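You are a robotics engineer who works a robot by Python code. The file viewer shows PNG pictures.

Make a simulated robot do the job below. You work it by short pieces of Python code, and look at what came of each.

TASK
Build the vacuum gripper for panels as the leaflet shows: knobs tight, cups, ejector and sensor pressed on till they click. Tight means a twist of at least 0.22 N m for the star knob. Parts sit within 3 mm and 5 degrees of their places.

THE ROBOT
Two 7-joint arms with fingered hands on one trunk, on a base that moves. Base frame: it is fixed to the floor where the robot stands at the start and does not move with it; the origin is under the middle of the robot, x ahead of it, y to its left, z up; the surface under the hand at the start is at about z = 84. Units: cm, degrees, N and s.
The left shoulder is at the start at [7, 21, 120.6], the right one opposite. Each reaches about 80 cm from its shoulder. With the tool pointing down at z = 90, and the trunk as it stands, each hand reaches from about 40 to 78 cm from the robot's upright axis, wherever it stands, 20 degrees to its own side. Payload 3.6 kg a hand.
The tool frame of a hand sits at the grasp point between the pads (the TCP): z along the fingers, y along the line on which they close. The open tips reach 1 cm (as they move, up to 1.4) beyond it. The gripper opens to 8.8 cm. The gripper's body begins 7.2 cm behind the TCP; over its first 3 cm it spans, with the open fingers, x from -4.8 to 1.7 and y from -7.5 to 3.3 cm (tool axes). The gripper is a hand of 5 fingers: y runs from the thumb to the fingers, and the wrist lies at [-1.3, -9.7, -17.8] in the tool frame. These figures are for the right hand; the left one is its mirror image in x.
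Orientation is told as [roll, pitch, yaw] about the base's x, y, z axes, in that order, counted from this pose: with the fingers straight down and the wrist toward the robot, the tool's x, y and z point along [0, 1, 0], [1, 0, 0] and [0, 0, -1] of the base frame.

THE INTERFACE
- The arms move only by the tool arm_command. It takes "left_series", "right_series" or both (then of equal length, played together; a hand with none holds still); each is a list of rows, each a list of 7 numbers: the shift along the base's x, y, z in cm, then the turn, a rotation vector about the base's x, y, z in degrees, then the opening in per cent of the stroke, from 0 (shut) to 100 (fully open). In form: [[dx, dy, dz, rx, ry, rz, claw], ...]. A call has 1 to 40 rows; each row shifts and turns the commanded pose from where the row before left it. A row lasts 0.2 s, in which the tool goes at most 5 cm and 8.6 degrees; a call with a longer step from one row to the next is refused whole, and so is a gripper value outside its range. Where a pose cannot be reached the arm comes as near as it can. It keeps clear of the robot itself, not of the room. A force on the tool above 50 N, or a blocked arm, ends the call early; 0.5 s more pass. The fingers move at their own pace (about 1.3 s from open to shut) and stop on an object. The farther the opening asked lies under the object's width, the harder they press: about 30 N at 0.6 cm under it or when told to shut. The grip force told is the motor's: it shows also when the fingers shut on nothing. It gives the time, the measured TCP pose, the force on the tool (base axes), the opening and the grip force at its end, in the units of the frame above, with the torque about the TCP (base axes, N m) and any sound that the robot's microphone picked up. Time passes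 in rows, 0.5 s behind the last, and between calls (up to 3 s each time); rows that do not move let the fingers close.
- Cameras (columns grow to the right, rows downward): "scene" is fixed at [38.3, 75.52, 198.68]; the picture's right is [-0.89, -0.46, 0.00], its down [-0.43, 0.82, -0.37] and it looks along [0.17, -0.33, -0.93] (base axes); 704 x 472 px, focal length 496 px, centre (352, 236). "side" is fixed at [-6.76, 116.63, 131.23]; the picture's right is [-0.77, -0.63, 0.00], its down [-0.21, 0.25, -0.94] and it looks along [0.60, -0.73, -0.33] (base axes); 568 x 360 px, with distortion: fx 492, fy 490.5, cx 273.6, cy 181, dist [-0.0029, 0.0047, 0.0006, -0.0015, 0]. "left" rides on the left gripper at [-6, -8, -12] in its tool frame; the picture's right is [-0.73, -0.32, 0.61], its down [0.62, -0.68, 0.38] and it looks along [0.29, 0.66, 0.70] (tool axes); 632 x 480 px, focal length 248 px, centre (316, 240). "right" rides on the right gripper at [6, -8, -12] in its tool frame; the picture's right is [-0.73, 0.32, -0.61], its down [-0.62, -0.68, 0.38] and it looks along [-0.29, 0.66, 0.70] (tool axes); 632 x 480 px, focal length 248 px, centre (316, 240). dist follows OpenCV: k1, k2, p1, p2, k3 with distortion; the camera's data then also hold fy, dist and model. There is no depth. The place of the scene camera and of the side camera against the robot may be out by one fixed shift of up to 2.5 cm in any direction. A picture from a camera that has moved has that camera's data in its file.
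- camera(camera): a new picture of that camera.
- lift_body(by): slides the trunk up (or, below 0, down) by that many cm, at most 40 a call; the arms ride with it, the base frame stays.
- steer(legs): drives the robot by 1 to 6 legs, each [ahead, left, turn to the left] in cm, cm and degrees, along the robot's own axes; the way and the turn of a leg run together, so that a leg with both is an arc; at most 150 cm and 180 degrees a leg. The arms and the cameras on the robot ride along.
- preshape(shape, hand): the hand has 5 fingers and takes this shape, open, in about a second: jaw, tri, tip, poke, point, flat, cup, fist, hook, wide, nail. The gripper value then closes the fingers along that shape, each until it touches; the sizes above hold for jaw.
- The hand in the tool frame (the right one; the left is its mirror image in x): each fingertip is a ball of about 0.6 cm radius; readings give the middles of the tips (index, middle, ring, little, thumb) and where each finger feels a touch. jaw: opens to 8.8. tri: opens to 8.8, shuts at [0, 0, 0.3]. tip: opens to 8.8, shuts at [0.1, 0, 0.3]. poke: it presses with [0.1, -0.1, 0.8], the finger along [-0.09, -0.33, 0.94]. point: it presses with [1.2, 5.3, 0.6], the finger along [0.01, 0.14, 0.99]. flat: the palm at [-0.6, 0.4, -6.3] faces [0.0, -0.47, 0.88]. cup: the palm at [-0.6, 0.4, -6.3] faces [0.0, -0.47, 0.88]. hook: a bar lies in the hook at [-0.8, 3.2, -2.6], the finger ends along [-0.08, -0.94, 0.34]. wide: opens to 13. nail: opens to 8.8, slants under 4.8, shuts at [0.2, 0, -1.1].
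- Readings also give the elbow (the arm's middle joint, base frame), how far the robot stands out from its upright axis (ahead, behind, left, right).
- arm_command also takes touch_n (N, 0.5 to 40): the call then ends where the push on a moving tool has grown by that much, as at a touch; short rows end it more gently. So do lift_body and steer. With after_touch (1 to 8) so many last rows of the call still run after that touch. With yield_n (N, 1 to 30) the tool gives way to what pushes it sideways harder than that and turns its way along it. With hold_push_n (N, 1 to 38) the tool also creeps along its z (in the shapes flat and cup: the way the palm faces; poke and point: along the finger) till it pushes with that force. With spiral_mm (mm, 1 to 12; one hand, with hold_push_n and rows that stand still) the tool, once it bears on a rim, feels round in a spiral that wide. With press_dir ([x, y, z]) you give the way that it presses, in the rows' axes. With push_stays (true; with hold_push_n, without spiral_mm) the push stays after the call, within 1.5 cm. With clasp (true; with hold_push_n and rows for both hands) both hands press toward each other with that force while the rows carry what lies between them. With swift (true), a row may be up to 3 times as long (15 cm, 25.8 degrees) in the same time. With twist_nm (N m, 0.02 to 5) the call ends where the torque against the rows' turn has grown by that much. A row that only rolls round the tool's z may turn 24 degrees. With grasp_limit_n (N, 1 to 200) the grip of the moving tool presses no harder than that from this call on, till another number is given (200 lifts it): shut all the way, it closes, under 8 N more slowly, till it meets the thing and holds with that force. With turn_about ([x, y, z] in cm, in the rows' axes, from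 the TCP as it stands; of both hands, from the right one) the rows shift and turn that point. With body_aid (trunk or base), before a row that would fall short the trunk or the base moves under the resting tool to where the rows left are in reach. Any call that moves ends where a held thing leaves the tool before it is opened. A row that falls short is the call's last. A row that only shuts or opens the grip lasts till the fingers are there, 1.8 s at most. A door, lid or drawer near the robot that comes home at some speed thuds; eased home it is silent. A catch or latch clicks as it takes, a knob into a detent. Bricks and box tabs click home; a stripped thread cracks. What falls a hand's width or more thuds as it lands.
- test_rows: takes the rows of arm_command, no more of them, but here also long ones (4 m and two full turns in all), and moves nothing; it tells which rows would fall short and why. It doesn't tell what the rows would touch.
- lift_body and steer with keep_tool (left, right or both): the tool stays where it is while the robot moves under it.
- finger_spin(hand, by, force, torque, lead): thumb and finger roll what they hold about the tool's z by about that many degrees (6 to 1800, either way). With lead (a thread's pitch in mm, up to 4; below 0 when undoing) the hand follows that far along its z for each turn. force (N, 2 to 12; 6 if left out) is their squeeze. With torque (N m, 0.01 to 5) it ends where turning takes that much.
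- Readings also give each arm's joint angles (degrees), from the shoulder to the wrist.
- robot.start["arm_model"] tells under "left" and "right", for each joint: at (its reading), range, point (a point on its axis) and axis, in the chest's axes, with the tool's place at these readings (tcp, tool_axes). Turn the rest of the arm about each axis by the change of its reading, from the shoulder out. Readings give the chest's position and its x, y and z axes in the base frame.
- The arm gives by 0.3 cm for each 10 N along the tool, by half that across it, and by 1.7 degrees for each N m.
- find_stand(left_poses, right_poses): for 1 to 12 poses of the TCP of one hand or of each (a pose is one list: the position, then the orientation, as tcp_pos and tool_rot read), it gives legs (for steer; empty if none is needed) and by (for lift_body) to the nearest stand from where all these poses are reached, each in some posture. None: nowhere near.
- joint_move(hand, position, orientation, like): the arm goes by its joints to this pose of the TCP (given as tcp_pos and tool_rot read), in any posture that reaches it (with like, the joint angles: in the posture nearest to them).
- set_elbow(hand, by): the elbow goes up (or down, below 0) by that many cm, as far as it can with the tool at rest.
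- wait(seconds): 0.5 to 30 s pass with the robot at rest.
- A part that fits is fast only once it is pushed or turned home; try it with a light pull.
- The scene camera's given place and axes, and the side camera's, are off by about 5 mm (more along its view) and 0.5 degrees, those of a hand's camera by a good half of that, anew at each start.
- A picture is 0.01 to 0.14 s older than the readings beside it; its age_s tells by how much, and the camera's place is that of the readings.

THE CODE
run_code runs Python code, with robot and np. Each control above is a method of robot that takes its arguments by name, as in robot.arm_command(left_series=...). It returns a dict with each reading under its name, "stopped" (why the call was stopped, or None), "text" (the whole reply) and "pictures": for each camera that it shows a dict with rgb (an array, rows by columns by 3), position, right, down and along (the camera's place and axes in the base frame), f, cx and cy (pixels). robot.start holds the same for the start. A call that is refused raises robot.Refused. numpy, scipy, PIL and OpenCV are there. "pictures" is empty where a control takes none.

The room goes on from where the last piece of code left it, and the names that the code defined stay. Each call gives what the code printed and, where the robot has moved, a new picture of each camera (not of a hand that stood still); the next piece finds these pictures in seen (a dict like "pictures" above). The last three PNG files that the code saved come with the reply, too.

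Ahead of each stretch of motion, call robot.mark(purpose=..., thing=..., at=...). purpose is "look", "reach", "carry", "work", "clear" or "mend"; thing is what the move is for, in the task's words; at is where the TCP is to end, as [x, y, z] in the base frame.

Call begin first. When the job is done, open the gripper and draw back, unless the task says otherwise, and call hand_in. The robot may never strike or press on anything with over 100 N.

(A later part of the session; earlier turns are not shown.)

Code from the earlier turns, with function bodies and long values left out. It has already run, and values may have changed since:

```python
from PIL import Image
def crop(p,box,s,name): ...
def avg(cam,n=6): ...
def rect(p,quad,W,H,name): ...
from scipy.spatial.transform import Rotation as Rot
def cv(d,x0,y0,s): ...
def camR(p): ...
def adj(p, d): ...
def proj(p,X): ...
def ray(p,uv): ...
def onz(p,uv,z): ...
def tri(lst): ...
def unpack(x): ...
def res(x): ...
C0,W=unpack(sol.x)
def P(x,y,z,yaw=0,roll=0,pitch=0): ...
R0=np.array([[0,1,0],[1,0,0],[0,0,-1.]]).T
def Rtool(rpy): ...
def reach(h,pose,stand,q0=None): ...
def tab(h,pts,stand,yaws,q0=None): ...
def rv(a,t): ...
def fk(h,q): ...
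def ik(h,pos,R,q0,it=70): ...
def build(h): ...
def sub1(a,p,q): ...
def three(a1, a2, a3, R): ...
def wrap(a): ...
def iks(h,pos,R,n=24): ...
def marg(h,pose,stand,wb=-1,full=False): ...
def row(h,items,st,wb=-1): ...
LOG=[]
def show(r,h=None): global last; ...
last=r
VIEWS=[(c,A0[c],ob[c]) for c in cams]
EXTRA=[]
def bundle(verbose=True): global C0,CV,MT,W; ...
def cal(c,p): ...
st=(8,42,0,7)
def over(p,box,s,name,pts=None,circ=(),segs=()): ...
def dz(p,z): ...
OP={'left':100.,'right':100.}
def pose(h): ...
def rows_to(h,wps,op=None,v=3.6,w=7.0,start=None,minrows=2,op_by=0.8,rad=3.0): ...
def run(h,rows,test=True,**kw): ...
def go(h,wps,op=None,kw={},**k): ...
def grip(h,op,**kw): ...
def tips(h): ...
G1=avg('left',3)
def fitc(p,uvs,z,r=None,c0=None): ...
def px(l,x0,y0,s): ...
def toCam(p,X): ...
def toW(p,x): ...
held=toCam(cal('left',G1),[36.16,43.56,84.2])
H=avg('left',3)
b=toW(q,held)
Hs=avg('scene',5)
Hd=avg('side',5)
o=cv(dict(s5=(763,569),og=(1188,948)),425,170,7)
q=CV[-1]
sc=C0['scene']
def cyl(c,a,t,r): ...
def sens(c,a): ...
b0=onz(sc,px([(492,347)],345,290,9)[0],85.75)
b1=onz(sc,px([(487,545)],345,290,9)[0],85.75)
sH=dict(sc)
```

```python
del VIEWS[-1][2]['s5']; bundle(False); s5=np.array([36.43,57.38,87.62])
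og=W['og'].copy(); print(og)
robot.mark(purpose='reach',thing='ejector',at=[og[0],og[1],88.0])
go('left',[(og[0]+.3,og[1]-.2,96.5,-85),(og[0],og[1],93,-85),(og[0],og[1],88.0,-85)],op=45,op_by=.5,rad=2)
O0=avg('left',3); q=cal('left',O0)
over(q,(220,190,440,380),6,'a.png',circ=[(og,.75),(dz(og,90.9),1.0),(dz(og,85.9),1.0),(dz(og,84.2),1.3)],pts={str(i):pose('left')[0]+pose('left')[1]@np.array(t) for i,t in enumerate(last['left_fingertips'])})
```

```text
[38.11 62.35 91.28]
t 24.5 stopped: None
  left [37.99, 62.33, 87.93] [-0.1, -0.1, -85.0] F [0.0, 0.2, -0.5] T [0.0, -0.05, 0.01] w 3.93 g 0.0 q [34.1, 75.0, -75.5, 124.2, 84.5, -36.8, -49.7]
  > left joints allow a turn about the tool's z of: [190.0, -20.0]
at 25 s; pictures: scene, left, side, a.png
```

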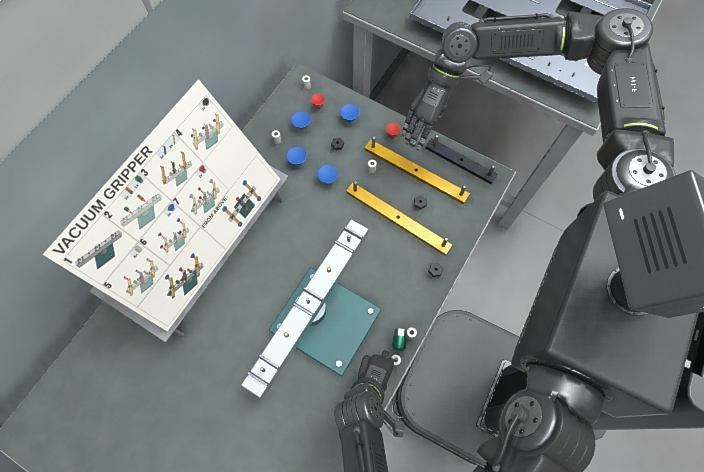

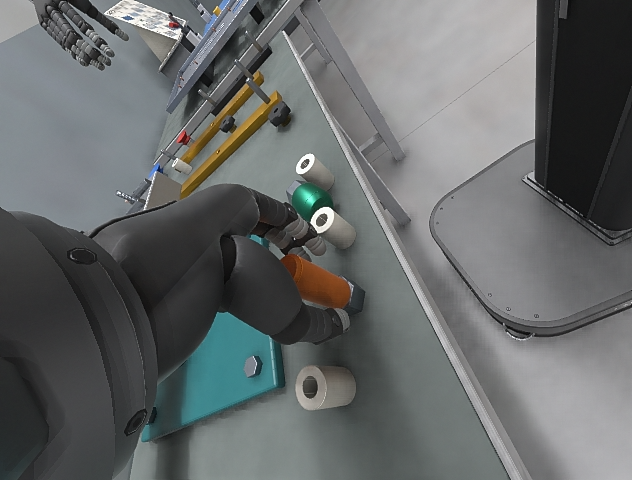

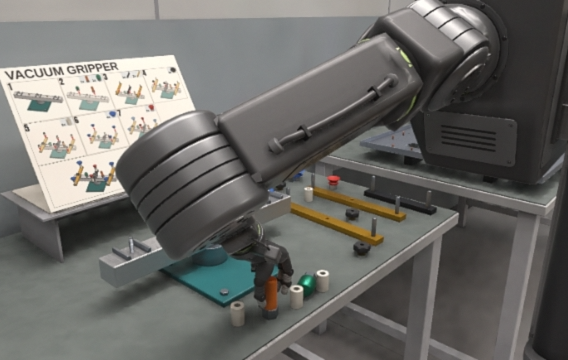

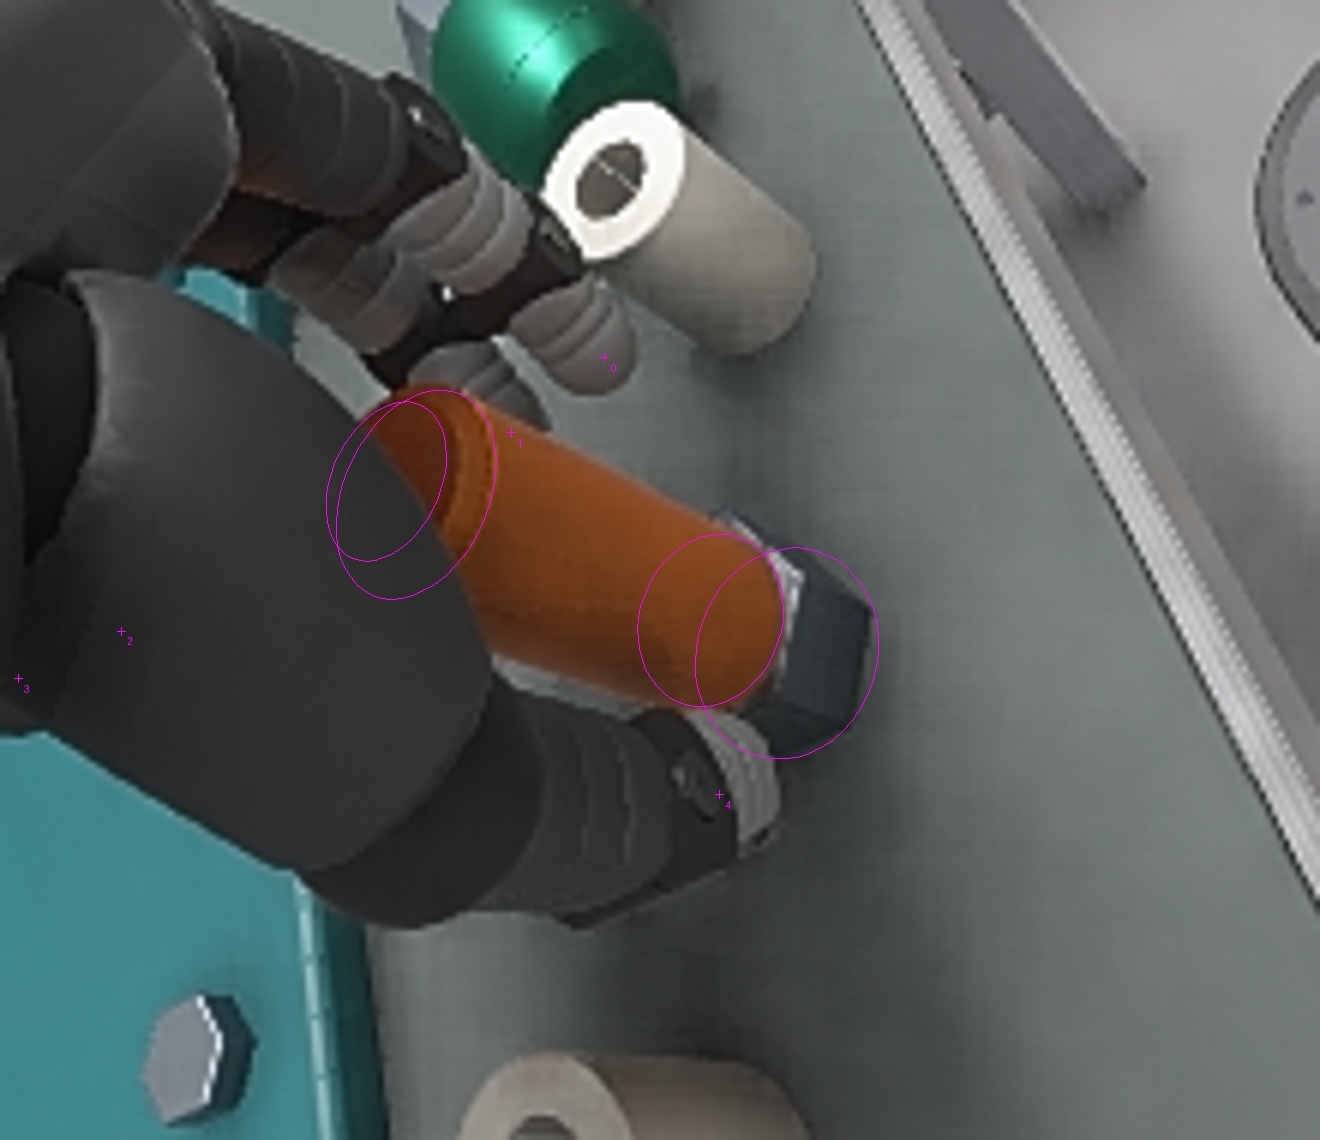

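```python
grip('left',0,grasp_limit_n=8); tips('left')
O1=avg('left',3); q=cal('left',O1)
over(q,(220,190,440,380),6,'a.png',circ=[(og,.75),(dz(og,90.9),1.0),(dz(og,85.9),1.0),(dz(og,84.2),1.3)],pts={str(i):pose('left')[0]+pose('left')[1]@np.array(t) for i,t in enumerate(last['left_fingertips'])})
print(robot.camera(camera='left').keys())
```

```text
t 26.2 stopped: None
  left [38.02, 62.34, 87.84] [0.0, -0.1, -85.0] F [0.1, 0.4, 0.5] T [-0.03, 0.01, 0.0] w 1.46 g 6.0 q [34.1, 74.9, -75.4, 124.0, 84.5, -36.9, -49.7]
  > left joints allow a turn about the tool's z of: [190.0, -20.0]
  tips [[-0.86, 1.23, 0.46], [0.7, 1.52, 0.34], [2.17, -0.59, -4.92], [3.03, -0.71, -5.42], [0.01, -1.51, 0.18]] [('left_touch', [[-0.45, 0.72, 0.48], [0.58, 1.17, 0.33], None, None, [0.02, -0.99, 0.29]])]
dict_keys(['stopped', 'text', 'taken', 'pictures'])
at 26 s; pictures: scene, left, side, a.png
```

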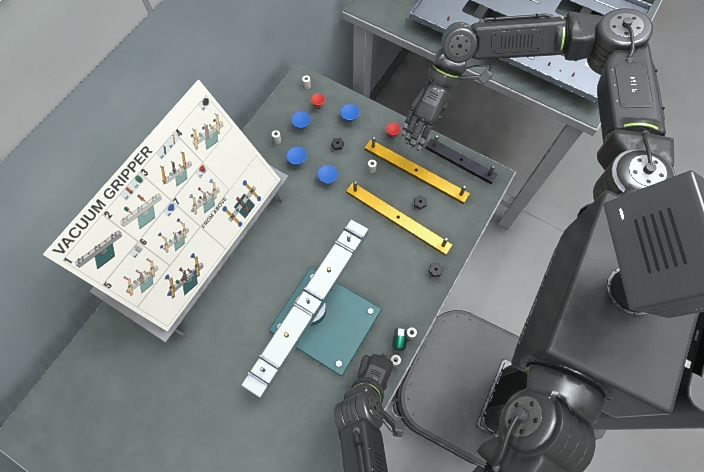

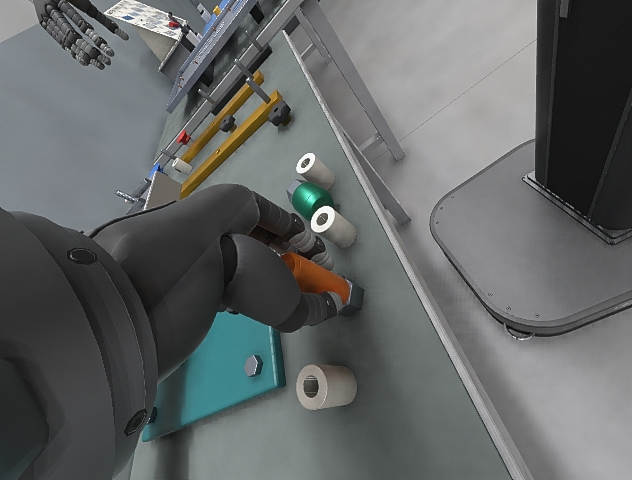

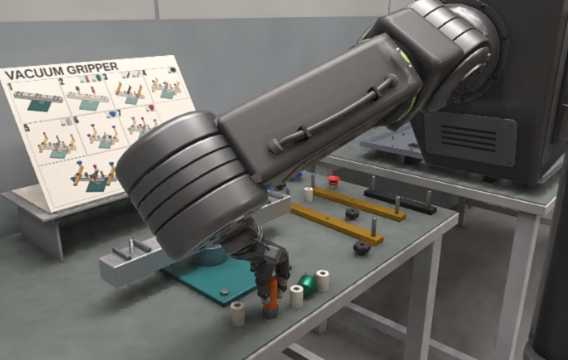

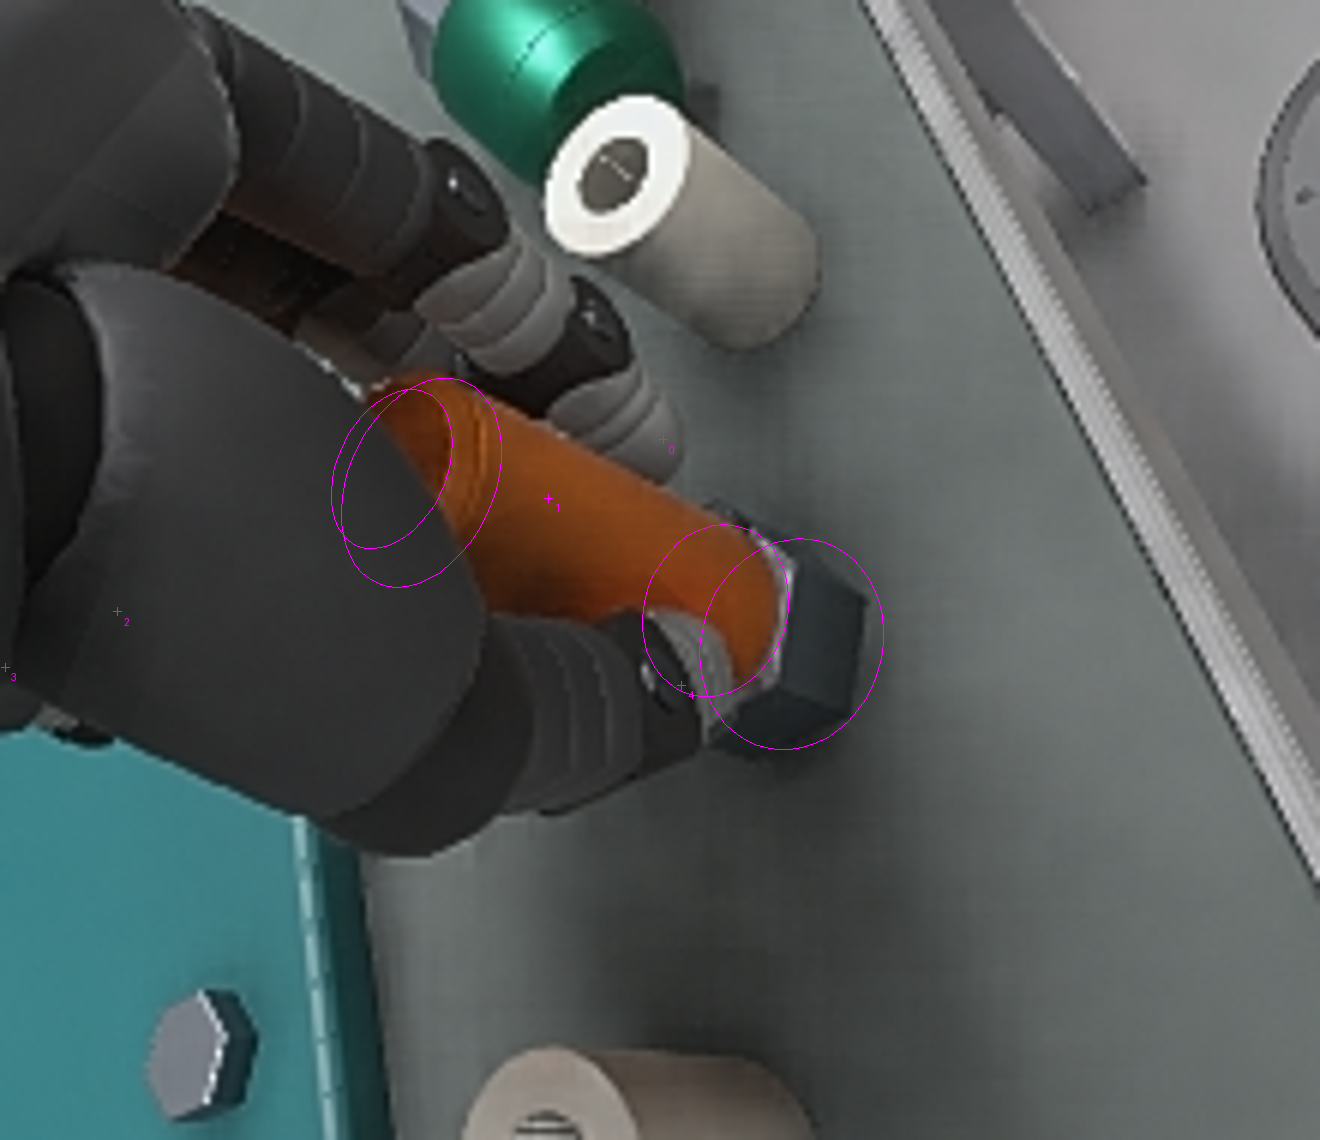

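```python
robot.mark(purpose='carry',thing='ejector',at=[58.4,47.6,97.0])
p,_=pose('left'); go('left',[p+[0,0,2.0]],v=1.0); tips('left')
O2=avg('left',3)
Image.fromarray(np.hstack([np.array(crop(x,(260,220,390,340),5,'a.png')) for x in (O1,O2)])).save('a.png')
```

```text
t 28.0 stopped: None
  left [37.89, 62.32, 89.91] [0.0, 0.0, -85.0] F [-0.7, -0.5, -0.2] T [0.0, -0.01, -0.01] w 1.45 g 8.5 q [35.3, 76.9, -74.1, 127.0, 85.4, -38.5, -48.2]
  > left joints allow a turn about the tool's z of: [190.0, -20.0]
  tips [[-0.76, 1.14, 0.32], [0.73, 1.3, 0.34], [2.11, -0.46, -5.5], [3.08, -0.33, -5.88], [0.01, -1.51, 0.18]] [('left_touch', [[-0.44, 0.84, 0.31], [0.6, 1.1, 0.32], None, None, [-0.02, -0.94, 0.28]])]
at 28 s; pictures: scene, left, side, a.png
```

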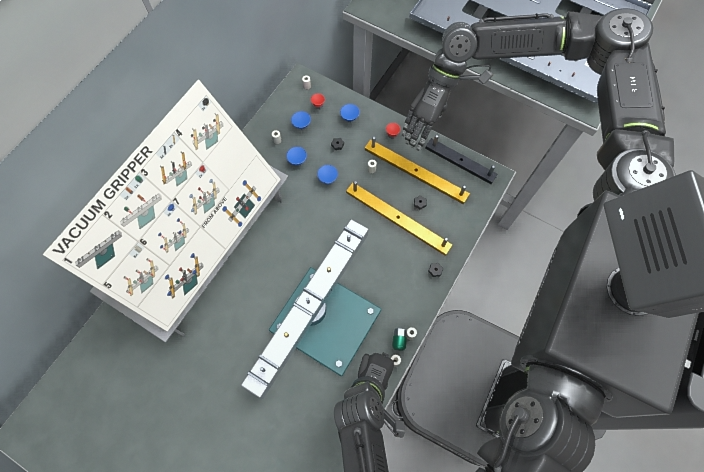

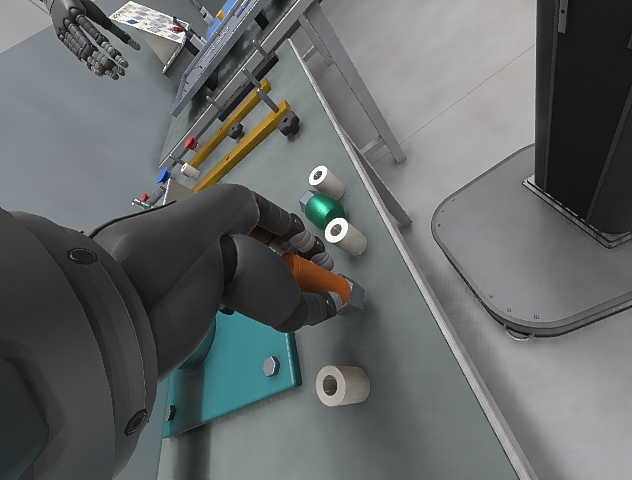

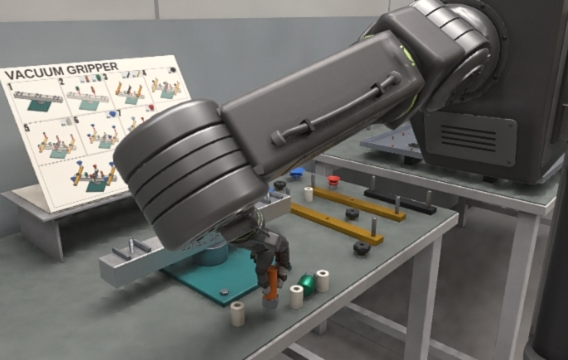

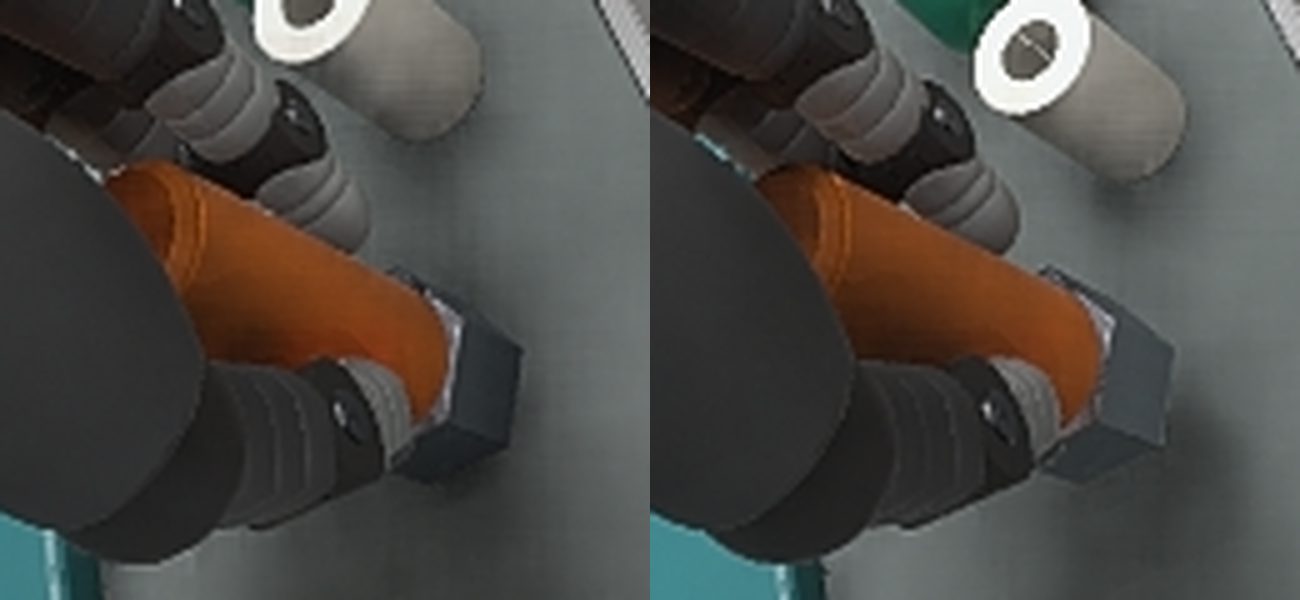

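```python
q0=cal('left',O0); q1=cal('left',O1)
a0=np.array([onz(q0,u,84.2) for u in px([(876,617),(858,722)],220,190,6)]); a1=np.array([onz(q1,u,84.2) for u in px([(868,600),(852,708)],220,190,6)])
print(a0-og,a1-og)
def hexc(a,ref):
    m=a.mean(0); e=a[1]-a[0]; n=np.array([-e[1],e[0],0]); n*=np.sign(n@(dz(ref,m[2])-m)); return m+n*.866,np.linalg.norm(e)
print(hexc(a0,og),hexc(a1,og))
b1_=dz(og,84.2)+(a1-a0).mean(0); held=toCam(q1,b1_); print(b1_)
go('left',[(38.5,62,96),(53,50.5,101.5),(58.3,47.6,101),(58.3,47.6,99.1,-85)]); tips('left')
H=avg('left',3); q=cal('left',H); b=toW(q,held); print('bottom',b,'nipple',W['nR'])
over(q,(250,200,470,440),5.5,'a.png',pts={'nR':W['nR'],'b':b,'tM':W['tM']},circ=[(W['nR'],.45),(dz(W['nR'],93.15),.45),(b,1.3),(b+[0,0,1.7],1.0)])
```

```text
[[-1.28  0.24 -7.08]
 [-0.56  1.25 -7.08]] [[-1.17  0.07 -7.08]
 [-0.45  1.14 -7.08]]
(array([38.07, 62.47, 84.2 ]), np.float64(1.2448407302928817)) (array([38.22, 62.33, 84.2 ]), np.float64(1.2877393751760724))
[38.22 62.21 84.2 ]
t 30.9 stopped: None
  left [58.48, 47.56, 99.23] [0.0, 0.0, -85.0] F [0.3, 0.0, 0.4] T [0.01, 0.03, -0.03] w 1.46 g 8.1 q [61.5, 35.7, -68.7, 93.3, 88.6, -63.9, -36.9]
  > left joints allow a turn about the tool's z of: [70.0, -180.0]
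  tips [[-0.76, 1.14, 0.32], [0.81, 1.36, 0.3], [2.11, -0.46, -5.5], [3.08, -0.33, -5.88], [0.01, -1.51, 0.18]] [('left_touch', [[-0.46, 0.85, 0.35], [0.67, 1.12, 0.36], None, None, [-0.04, -0.91, 0.11]])]
bottom [58.53 47.58 95.3 ] nipple [58.4  47.57 94.54]
at 31 s; pictures: scene, left, side, a.png
```

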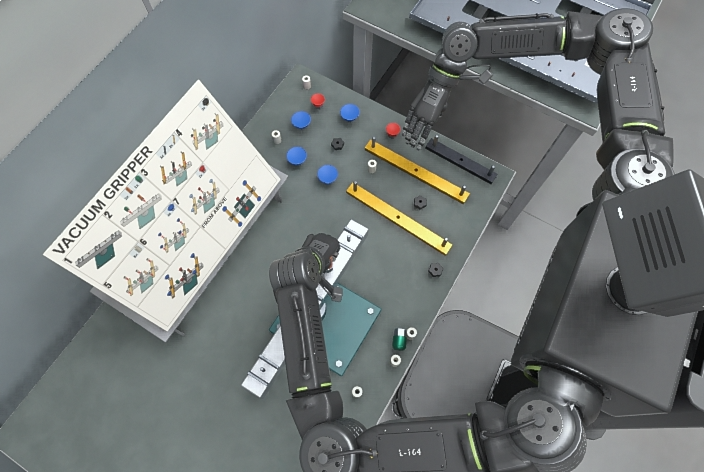

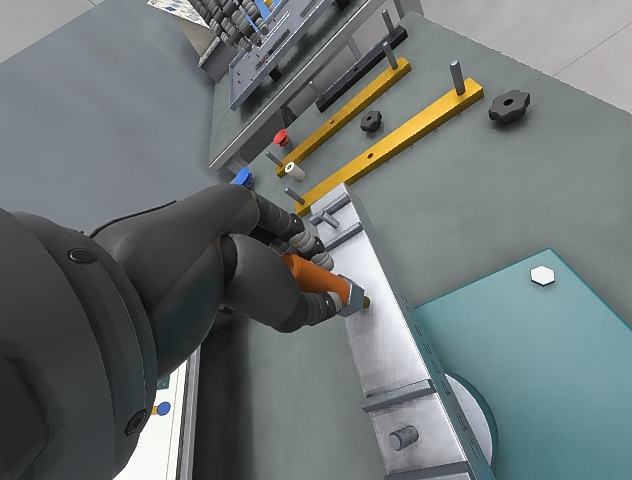

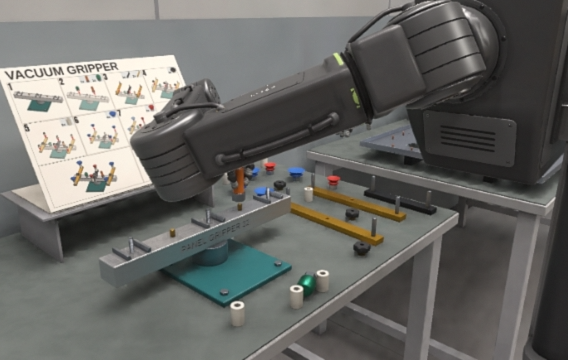

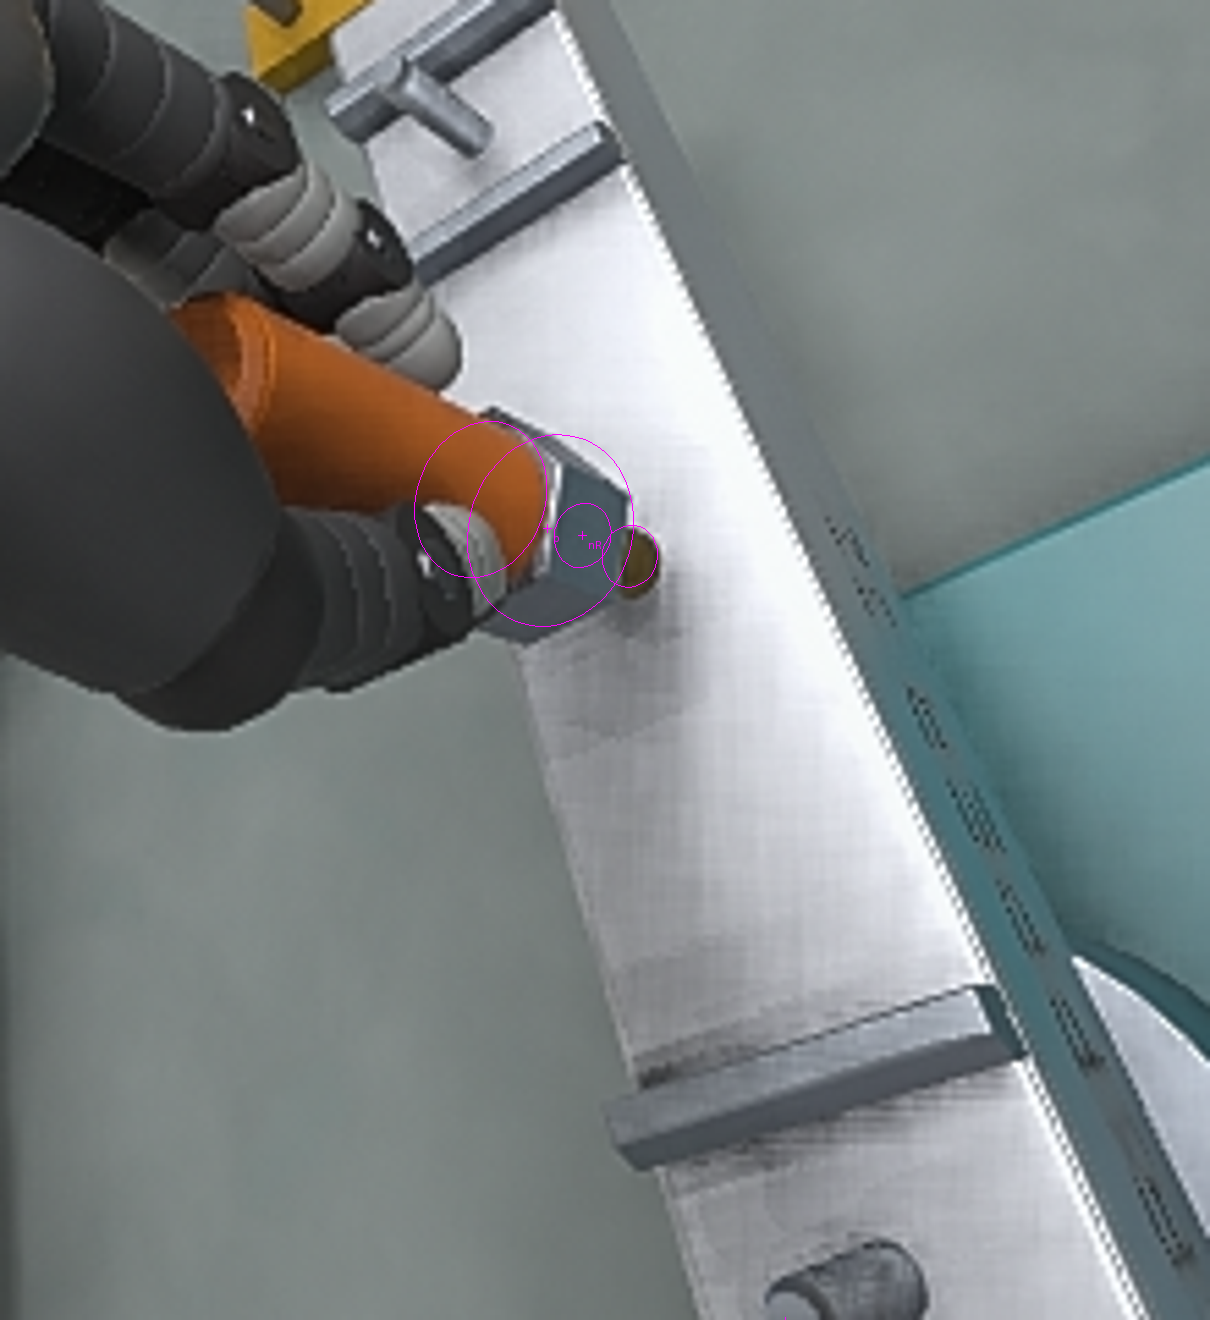

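```python
rows=[[-0.14,0,-0.3,0,0,0,0]]+[[0,0,-0.25,0,0,0,0]]*9
run('left',rows,touch_n=4); tips('left')
H2=avg('left',3); q=cal('left',H2); b=toW(q,held); print('bottom',b)
over(q,(260,220,400,350),8,'a.png',pts={'b':b},circ=[(dz(W['nR'],93.15),1.3),(b,1.3)])
```

```text
t 33.6 stopped: stopped in row 10 (left hand): the force on the tool changed by as much as was asked; the commanded pose now lies on the row's line, as far along as the tool got
  left [58.21, 47.48, 96.9] [-0.1, 0.0, -85.0] F [-3.0, 1.2, 0.6] T [0.02, 0.0, -0.02] w 1.47 g 8.4 q [60.3, 35.5, -70.7, 91.9, 88.3, -61.3, -38.5]
  > left joints allow a turn about the tool's z of: [70.0, -180.0]
  > heard: snap
  > stopped in row 10 (left hand): the force on the tool changed by as much as was asked; the commanded pose now lies on the row's line, as far along as the tool got
  tips [[-0.76, 1.14, 0.32], [0.81, 1.27, 0.28], [2.11, -0.46, -5.5], [3.08, -0.33, -5.88], [0.01, -1.51, 0.18]] [('left_touch', [[-0.48, 0.86, 0.23], [0.6, 1.08, 0.31], None, None, [-0.03, -1.07, 0.12]])]
bottom [58.38 47.48 93.13]
at 34 s; pictures: scene, left, side, a.png
```

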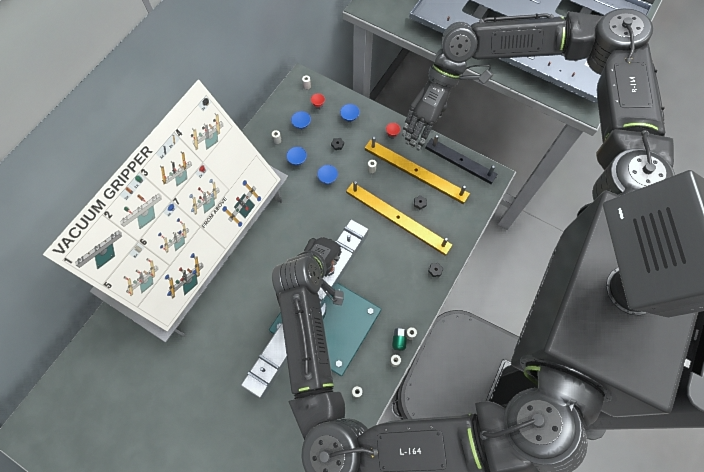

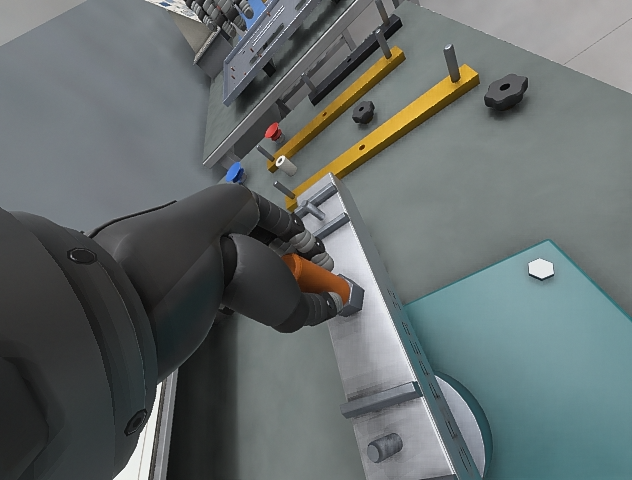

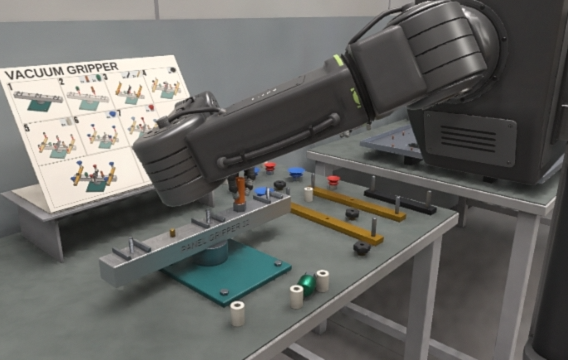

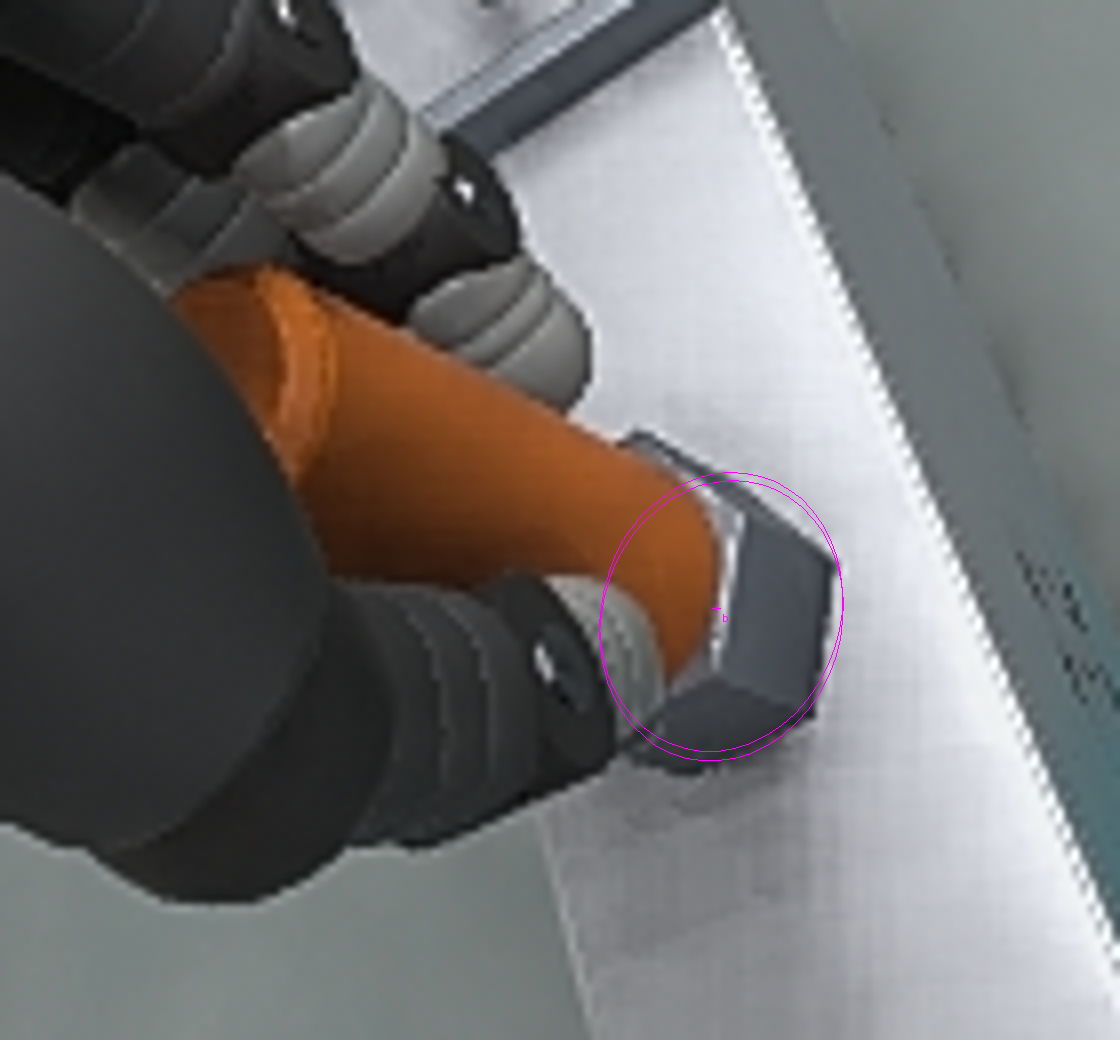

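```python
robot.mark(purpose='work',thing='ejector',at=[58.3,47.5,97.1])
run('left',[[0,0,0.1,0,0,0,0]]*3+[[0,0,0,0,0,0,0]]*2,touch_n=3); tips('left')
print([l for l in last['text'].split('\n') if 'mean' in l])
```

```text
t 35.0 stopped: stopped in row 4 (left hand): the force on the tool changed by as much as was asked; the commanded pose now lies on the row's line, as far along as the tool got
  left [58.16, 47.5, 96.95] [0.0, 0.0, -85.0] F [-1.3, 1.9, -1.9] T [0.01, 0.02, -0.03] w 1.43 g 8.3 q [60.3, 35.7, -70.6, 92.4, 88.1, -61.2, -38.2]
  > left joints allow a turn about the tool's z of: [70.0, -180.0]
  > stopped in row 4 (left hand): the force on the tool changed by as much as was asked; the commanded pose now lies on the row's line, as far along as the tool got
  tips [[-0.76, 1.14, 0.32], [0.78, 1.46, 0.27], [2.11, -0.46, -5.5], [3.08, -0.33, -5.88], [0.01, -1.49, 0.31]] [('left_touch', [[-0.51, 0.78, 0.33], [0.59, 0.98, 0.37], None, None, [0.04, -1.11, 0.31]])]
[]
at 35 s; pictures: scene, side
```

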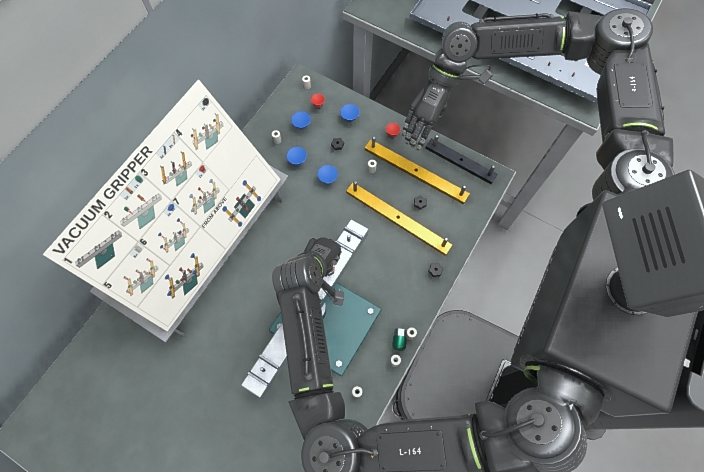

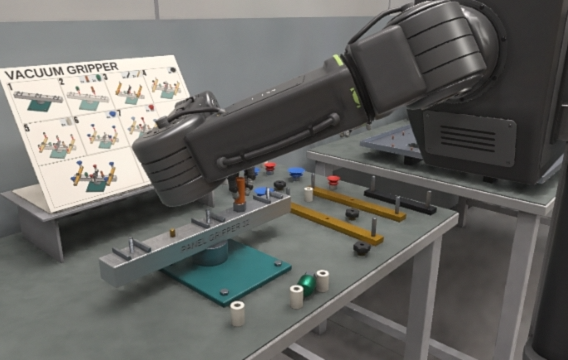

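```python
u_=np.array([-0.41,0.912,0]); u_/=np.linalg.norm(u_); n_=np.array([u_[1],-u_[0],0]); ez=np.array([0,0,1.])
def rpy(R): return Rot.from_matrix(R@R0.T).as_euler('xyz',degrees=True)
def Rzy(z,y): return np.c_[np.cross(y,z),y,z]
phi=np.radians(35)
Rg=Rzy(-np.cos(phi)*ez-np.sin(phi)*u_,-n_)
pg=np.array([38.7,50.35,85.6])+3.05*u_
print(rpy(Rg),pg,marg('left',[*pg,*rpy(Rg)],st,full=True))
print(marg('left',[*(pg+[0,0,8]),*rpy(Rg)],st,full=True))
def Rfin(psi):
    h=np.array([np.cos(np.radians(psi)),np.sin(np.radians(psi)),0]); return Rzy(np.cos(phi)*h-np.sin(phi)*ez,np.array([-h[1],h[0],0]))
for psi in (-70,-60,-45,-30,-15):
    Rf=Rfin(psi); print(psi,rpy(Rf),Rf@Rg.T@u_,np.degrees(Rot.from_matrix(Rf@Rg.T).magnitude()),marg('left',[59.5,64.55,96.3,*rpy(Rf)],st,full=True))
```

```text
[  35.      0.   -155.79] [37.45 53.13 85.6 ] (np.float64(31.81243040483224), array([  54.2 ,   57.05, -100.17,  111.12,  112.84,  -45.09, -140.19]), array([ 21.94,  45.07, -11.45]))
(np.float64(20.85153270235992), array([  44.48,   63.02,  -76.69,  123.15,  106.86,  -57.76, -126.42]), array([ 18.75,  46.94, -11.13]))
-70 [-55.   0.  20.] [ 0. -0.  1.] 177.0256462623693 (np.float64(35.65788162747975), array([  2.03,  52.46, -19.92, 108.34,  51.12, -25.48,  65.18]), array([ 10.19,  44.62, -19.27]))
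-60 [-55.   0.  30.] [-0. -0.  1.] 175.90449294542168 (np.float64(30.452429699854576), array([  0.74,  52.61, -22.64, 113.55,  20.32, -29.43,  98.34]), array([  9.71,  44.59, -19.38]))
-45 [-55.  -0.  45.] [ 0. -0.  1.] 165.33759368018244 (np.float64(25.161575874114817), array([  3.87,  52.08, -31.24, 118.84,  -5.85, -45.86, 128.19]), array([ 10.61,  44.17, -19.73]))
-30 [-55.   0.  60.] [ 0. -0.  1.] 154.8997358369084 (np.float64(14.386259791242864), array([ 12.05,  49.72, -43.36, 120.65, -16.23, -66.61, 143.34]), array([ 13.3 ,  43.01, -20.34]))
-15 [-55.   0.  75.] [0. 0. 1.] 144.69239997102503 (np.float64(-7.491133369003705), array([ 100.74,   24.45, -154.49,  118.75,   19.87,  -86.72, -137.79]), array([35.16, 32.41,  2.87]))
at 35 s; pictures: none, as the robot has not moved
```

```python
def Rfin2(psi,phi,sg):
    h=np.array([np.cos(np.radians(psi)),np.sin(np.radians(psi)),0]); return Rzy(np.cos(phi)*h-np.sin(phi)*ez,sg*np.array([-h[1],h[0],0]))
for h,ph,psis in [('right',35,(40,55,70,90,110)),('right',45,(55,70,90,110)),('left',12,(-30,-15,0,20,40)),('left',35,(-30,0,20,40))]:
    phi=np.radians(ph); R_=Rzy(-np.cos(phi)*ez-np.sin(phi)*u_,n_)
    print(h,ph,'grasp',marg(h,[*pg,*rpy(R_)],st,full=True)[:2],marg(h,[*(pg+[0,0,7]),*rpy(R_)],st))
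    for psi in psis:
        Rf=Rfin2(psi,phi,-1); print('   ',psi,Rf@R_.T@u_,round(np.degrees(Rot.from_matrix(Rf@R_.T).magnitude())),marg(h,[59.5,64.55,96.3,*rpy(Rf)],st,full=True)[:2],marg(h,[59.5,64.55,96.3,*rpy(Rf)],st,wb=1))
```

```text
right 35 grasp (np.float64(-27.77934190040287), array([  57.34,  -19.22, -122.23,   89.77,   24.24, -108.78,   86.27])) -33.54470007481066
    40 [0. 0. 1.] 111 (np.float64(-1.5713780306994636), array([ 42.9 , -19.79, -80.6 ,  63.08, -23.18, -82.57, 152.84])) -1.5758484691413628
    55 [-0.  0.  1.] 104 (np.float64(8.688442172688866), array([ 48.61,  -9.93, -86.45,  73.98, -13.73, -72.31, 149.33])) 2.7938893562674423
    70 [0. 0. 1.] 98 (np.float64(20.42457271693837), array([ 55.13,  -2.58, -91.57,  79.05,  -5.62, -57.7 , 146.32])) 1.3256447612952513
    90 [0. 0. 1.] 93 (np.float64(26.1772332649156), array([ 55.62,   3.18, -87.29,  77.5 ,   7.59, -33.81, 124.34])) -6.49408088216029
    110 [0. 0. 1.] 90 (np.float64(25.92358909361556), array([ 61.83,   2.92, -90.62,  66.14,  68.78, -14.63,  62.72])) 25.92358909361556
right 45 grasp (np.float64(-35.24162909550739), array([  46.85,  -20.09, -117.96,   81.38,   10.7 , -116.24,   71.35])) -45.23125541553196
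    55 [-0. -0.  1.] 104 (np.float64(6.694889230563518), array([  74.65,  -16.31, -112.43,   71.56,   22.26,  -73.61,  163.88])) 6.256340984527412
    70 [ 0. -0.  1.] 98 (np.float64(17.05366110565194), array([ 64.07,  -5.95, -97.77,  77.38,   9.45, -63.17, 142.21])) 8.003922537216283
    90 [0. 0. 1.] 93 (np.float64(23.583484528348208), array([ 58.37,   0.58, -87.  ,  77.42,  16.63, -43.62, 112.95])) 2.3890554805332727
    110 [-0.  0.  1.] 90 (np.float64(24.553592977364815), array([ 64.54,   1.55, -90.98,  68.56,  54.37, -24.65,  73.73])) 24.553592977364815
left 12 grasp (np.float64(-8.953702233717294), array([  84.75,    7.  , -155.36,  133.36,   18.1 ,  -89.95, -176.34])) -99
    -30 [-0. -0.  1.] 155 (np.float64(12.07816328036239), array([  74.79,   62.43, -121.11,   86.81, -151.92,  -48.3 ,  133.76])) 36.251662139386156
    -15 [-0.  0.  1.] 145 (np.float64(28.36915765532069), array([  61.8 ,   68.04, -105.95,   98.8 , -135.63,  -31.57,  116.78])) 45.1971081942051
    0 [ 0. -0.  1.] 135 (np.float64(35.95063960292475), array([  23.09,   66.47,  -61.56,  108.05, -105.84,  -15.61,   79.86])) 35.95063960292475
    20 [0. 0. 1.] 122 (np.float64(28.647994938489433), array([  5.27,  53.88, -41.65, 115.35, -45.63, -27.24,   9.99])) 28.647994938489433
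    40 [-0.  0.  1.] 111 (np.float64(15.818508337243912), array([ 30.13,  51.64, -73.41, 115.93, -41.32, -65.18,  17.02])) 10.237490450113569
left 35 grasp (np.float64(12.399345087347797), array([ -2.48,  53.93, -66.94, 131.6 , -32.18, -60.78, 126.97])) -99
    -30 [ 0. -0.  1.] 155 (np.float64(27.550202879135696), array([  25.81,   57.61,  -38.7 ,   91.51,  121.7 ,  -52.82, -144.45])) 42.394460789872255
    0 [ 0. -0.  1.] 135 (np.float64(32.74584493839643), array([  6.23,  54.41, -23.53, 111.25,  73.43, -29.71, -91.64])) 32.74584493839643
    20 [ 0. -0.  1.] 122 (np.float64(24.887102842819786), array([  8.53,  54.03, -32.48, 119.11,  17.12, -33.88, -30.53])) 9.2606987962032
    40 [0. 0. 1.] 111 (np.float64(22.68913506901839), array([ 19.11,  50.56, -47.57, 121.31,  -7.66, -57.14,   0.02])) -6.111190803643012
at 35 s; pictures: none, as the robot has not moved
```

```python
EXTRA.append(lambda X:(X['s4'][2]-87.37)/0.01)
bundle(); ZT=83.95
print({k:W[k] for k in ['nL','nR','tL','tM','tR','cLf','Ah','Af','k1','b1']})
phi=np.radians(35); Rg=Rtool([35,0,-155.8]); pg=np.array([38.7,50.35,ZT+1.55])+3.05*u_
pre=pg-6.5*Rg[:,2]
robot.mark(purpose='clear',thing='ejector',at=[58.2,47.5,103])
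grip('left',42)
robot.mark(purpose='mend',thing='sensor',at=pre.round(1).tolist())
go('left',[(58.2,47.5,103.5,[0,0,-85]),(46,54,100,[15,0,-125]),(*pre,[35,0,-155.8])],op=60,rad=2.5)
r=show(robot.preshape(shape='tip',hand='left'),'left'); OP['left']=100; tips('left')
K0=avg('left',3); q=cal('left',K0)
b0=np.array([38.7,50.35,ZT+1.55])
def sens(c,a): return [cyl(c,a,0,1.27),cyl(c,a,1.7,1.55),cyl(c,a,4.1,1.55),cyl(c,a,4.75,1.1)]
over(q,(240,190,460,400),6,'a.png',segs=sens(b0,u_),circ=[([35.95,50.2,87.37],1.1),(dz(s5,87.37),1.1)],pts={str(i):pose('left')[0]+pose('left')[1]@np.array(t) for i,t in enumerate(last['left_fingertips'])})
```

```text
cost 64.6 {'scene': [0.09, -0.1, -0.05, -0.27, 0.07, -0.16], 'side': [-0.09, -0.0, -0.17, -0.05, 0.14, 0.23], 'left': [0.15, 0.27, -0.42, -0.09, -0.04, 0.05], 'right': [-0.15, 0.2, 0.42, 0.29, 0.04, 0.14], 'shift': [0.07, -0.23, 1.05]}
per view [[-0.02  0.04  0.01 -0.05 -0.04 -0.03]
 [ 0.02  0.03  0.03  0.06  0.02  0.01]
 [ 0.04  0.    0.02 -0.01  0.01 -0.03]]
left {'Cn': [-0.4, -0.4], 'Bn': [-0.1, -0.1], 'An': [0.4, 0.4], 'Cf': [0.2, 0.0], 's4': [-0.1, 0.0], 'Ch': [0.1, 0.0]}
left {'og': [-0.1, -0.1], 'tM': [0.0, 0.1], 'bo1': [0.2, -0.1]}
{'nL': array([59.48, 64.55, 94.29]), 'nR': array([58.41, 47.57, 94.29]), 'tL': array([59.91, 73.1 , 95.64]), 'tM': array([58.97, 56.08, 95.66]), 'tR': array([57.88, 39.16, 95.64]), 'cLf': array([62.5 , 77.83, 92.9 ]), 'Ah': array([51.29, 25.19, 85.41]), 'Af': array([64.4 , 23.44, 89.55]), 'k1': array([74.89, 13.54, 86.22]), 'b1': array([76.16,  3.94, 87.15])}
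t 36.8 stopped: None
  left [58.16, 47.48, 96.9] [0.0, 0.0, -85.0] F [-0.5, -0.2, -0.3] T [0.0, 0.0, -0.03] w 3.47 g 0.0 q [60.3, 35.7, -70.6, 92.4, 88.1, -61.3, -38.2]
  > left joints allow a turn about the tool's z of: [70.0, -180.0]
t 40.6 stopped: None
  left [35.92, 56.67, 90.93] [34.8, -0.2, -155.4] F [0.7, -0.2, -1.0] T [-0.01, 0.03, 0.02] w 5.52 g 0.0 q [32.0, 67.6, -68.2, 122.3, 106.2, -59.2, -133.9]
  > left joints allow a turn about the tool's z of: [100.0, -170.0]
t 41.5 stopped: None
  left [35.92, 56.66, 90.93] [34.7, -0.3, -155.4] F [-0.3, 0.4, -0.3] T [-0.03, 0.02, 0.04] w 7.75 g 0.0 q [32.1, 67.6, -68.2, 122.3, 106.2, -59.2, -133.8]
  tips [[-0.07, 5.01, 0.2], [0.74, -0.37, -3.63], [2.06, -0.55, -4.68], [3.05, -0.67, -5.21], [0.01, -4.9, 0.04]] []
at 42 s; pictures: scene, left, side, a.png
```

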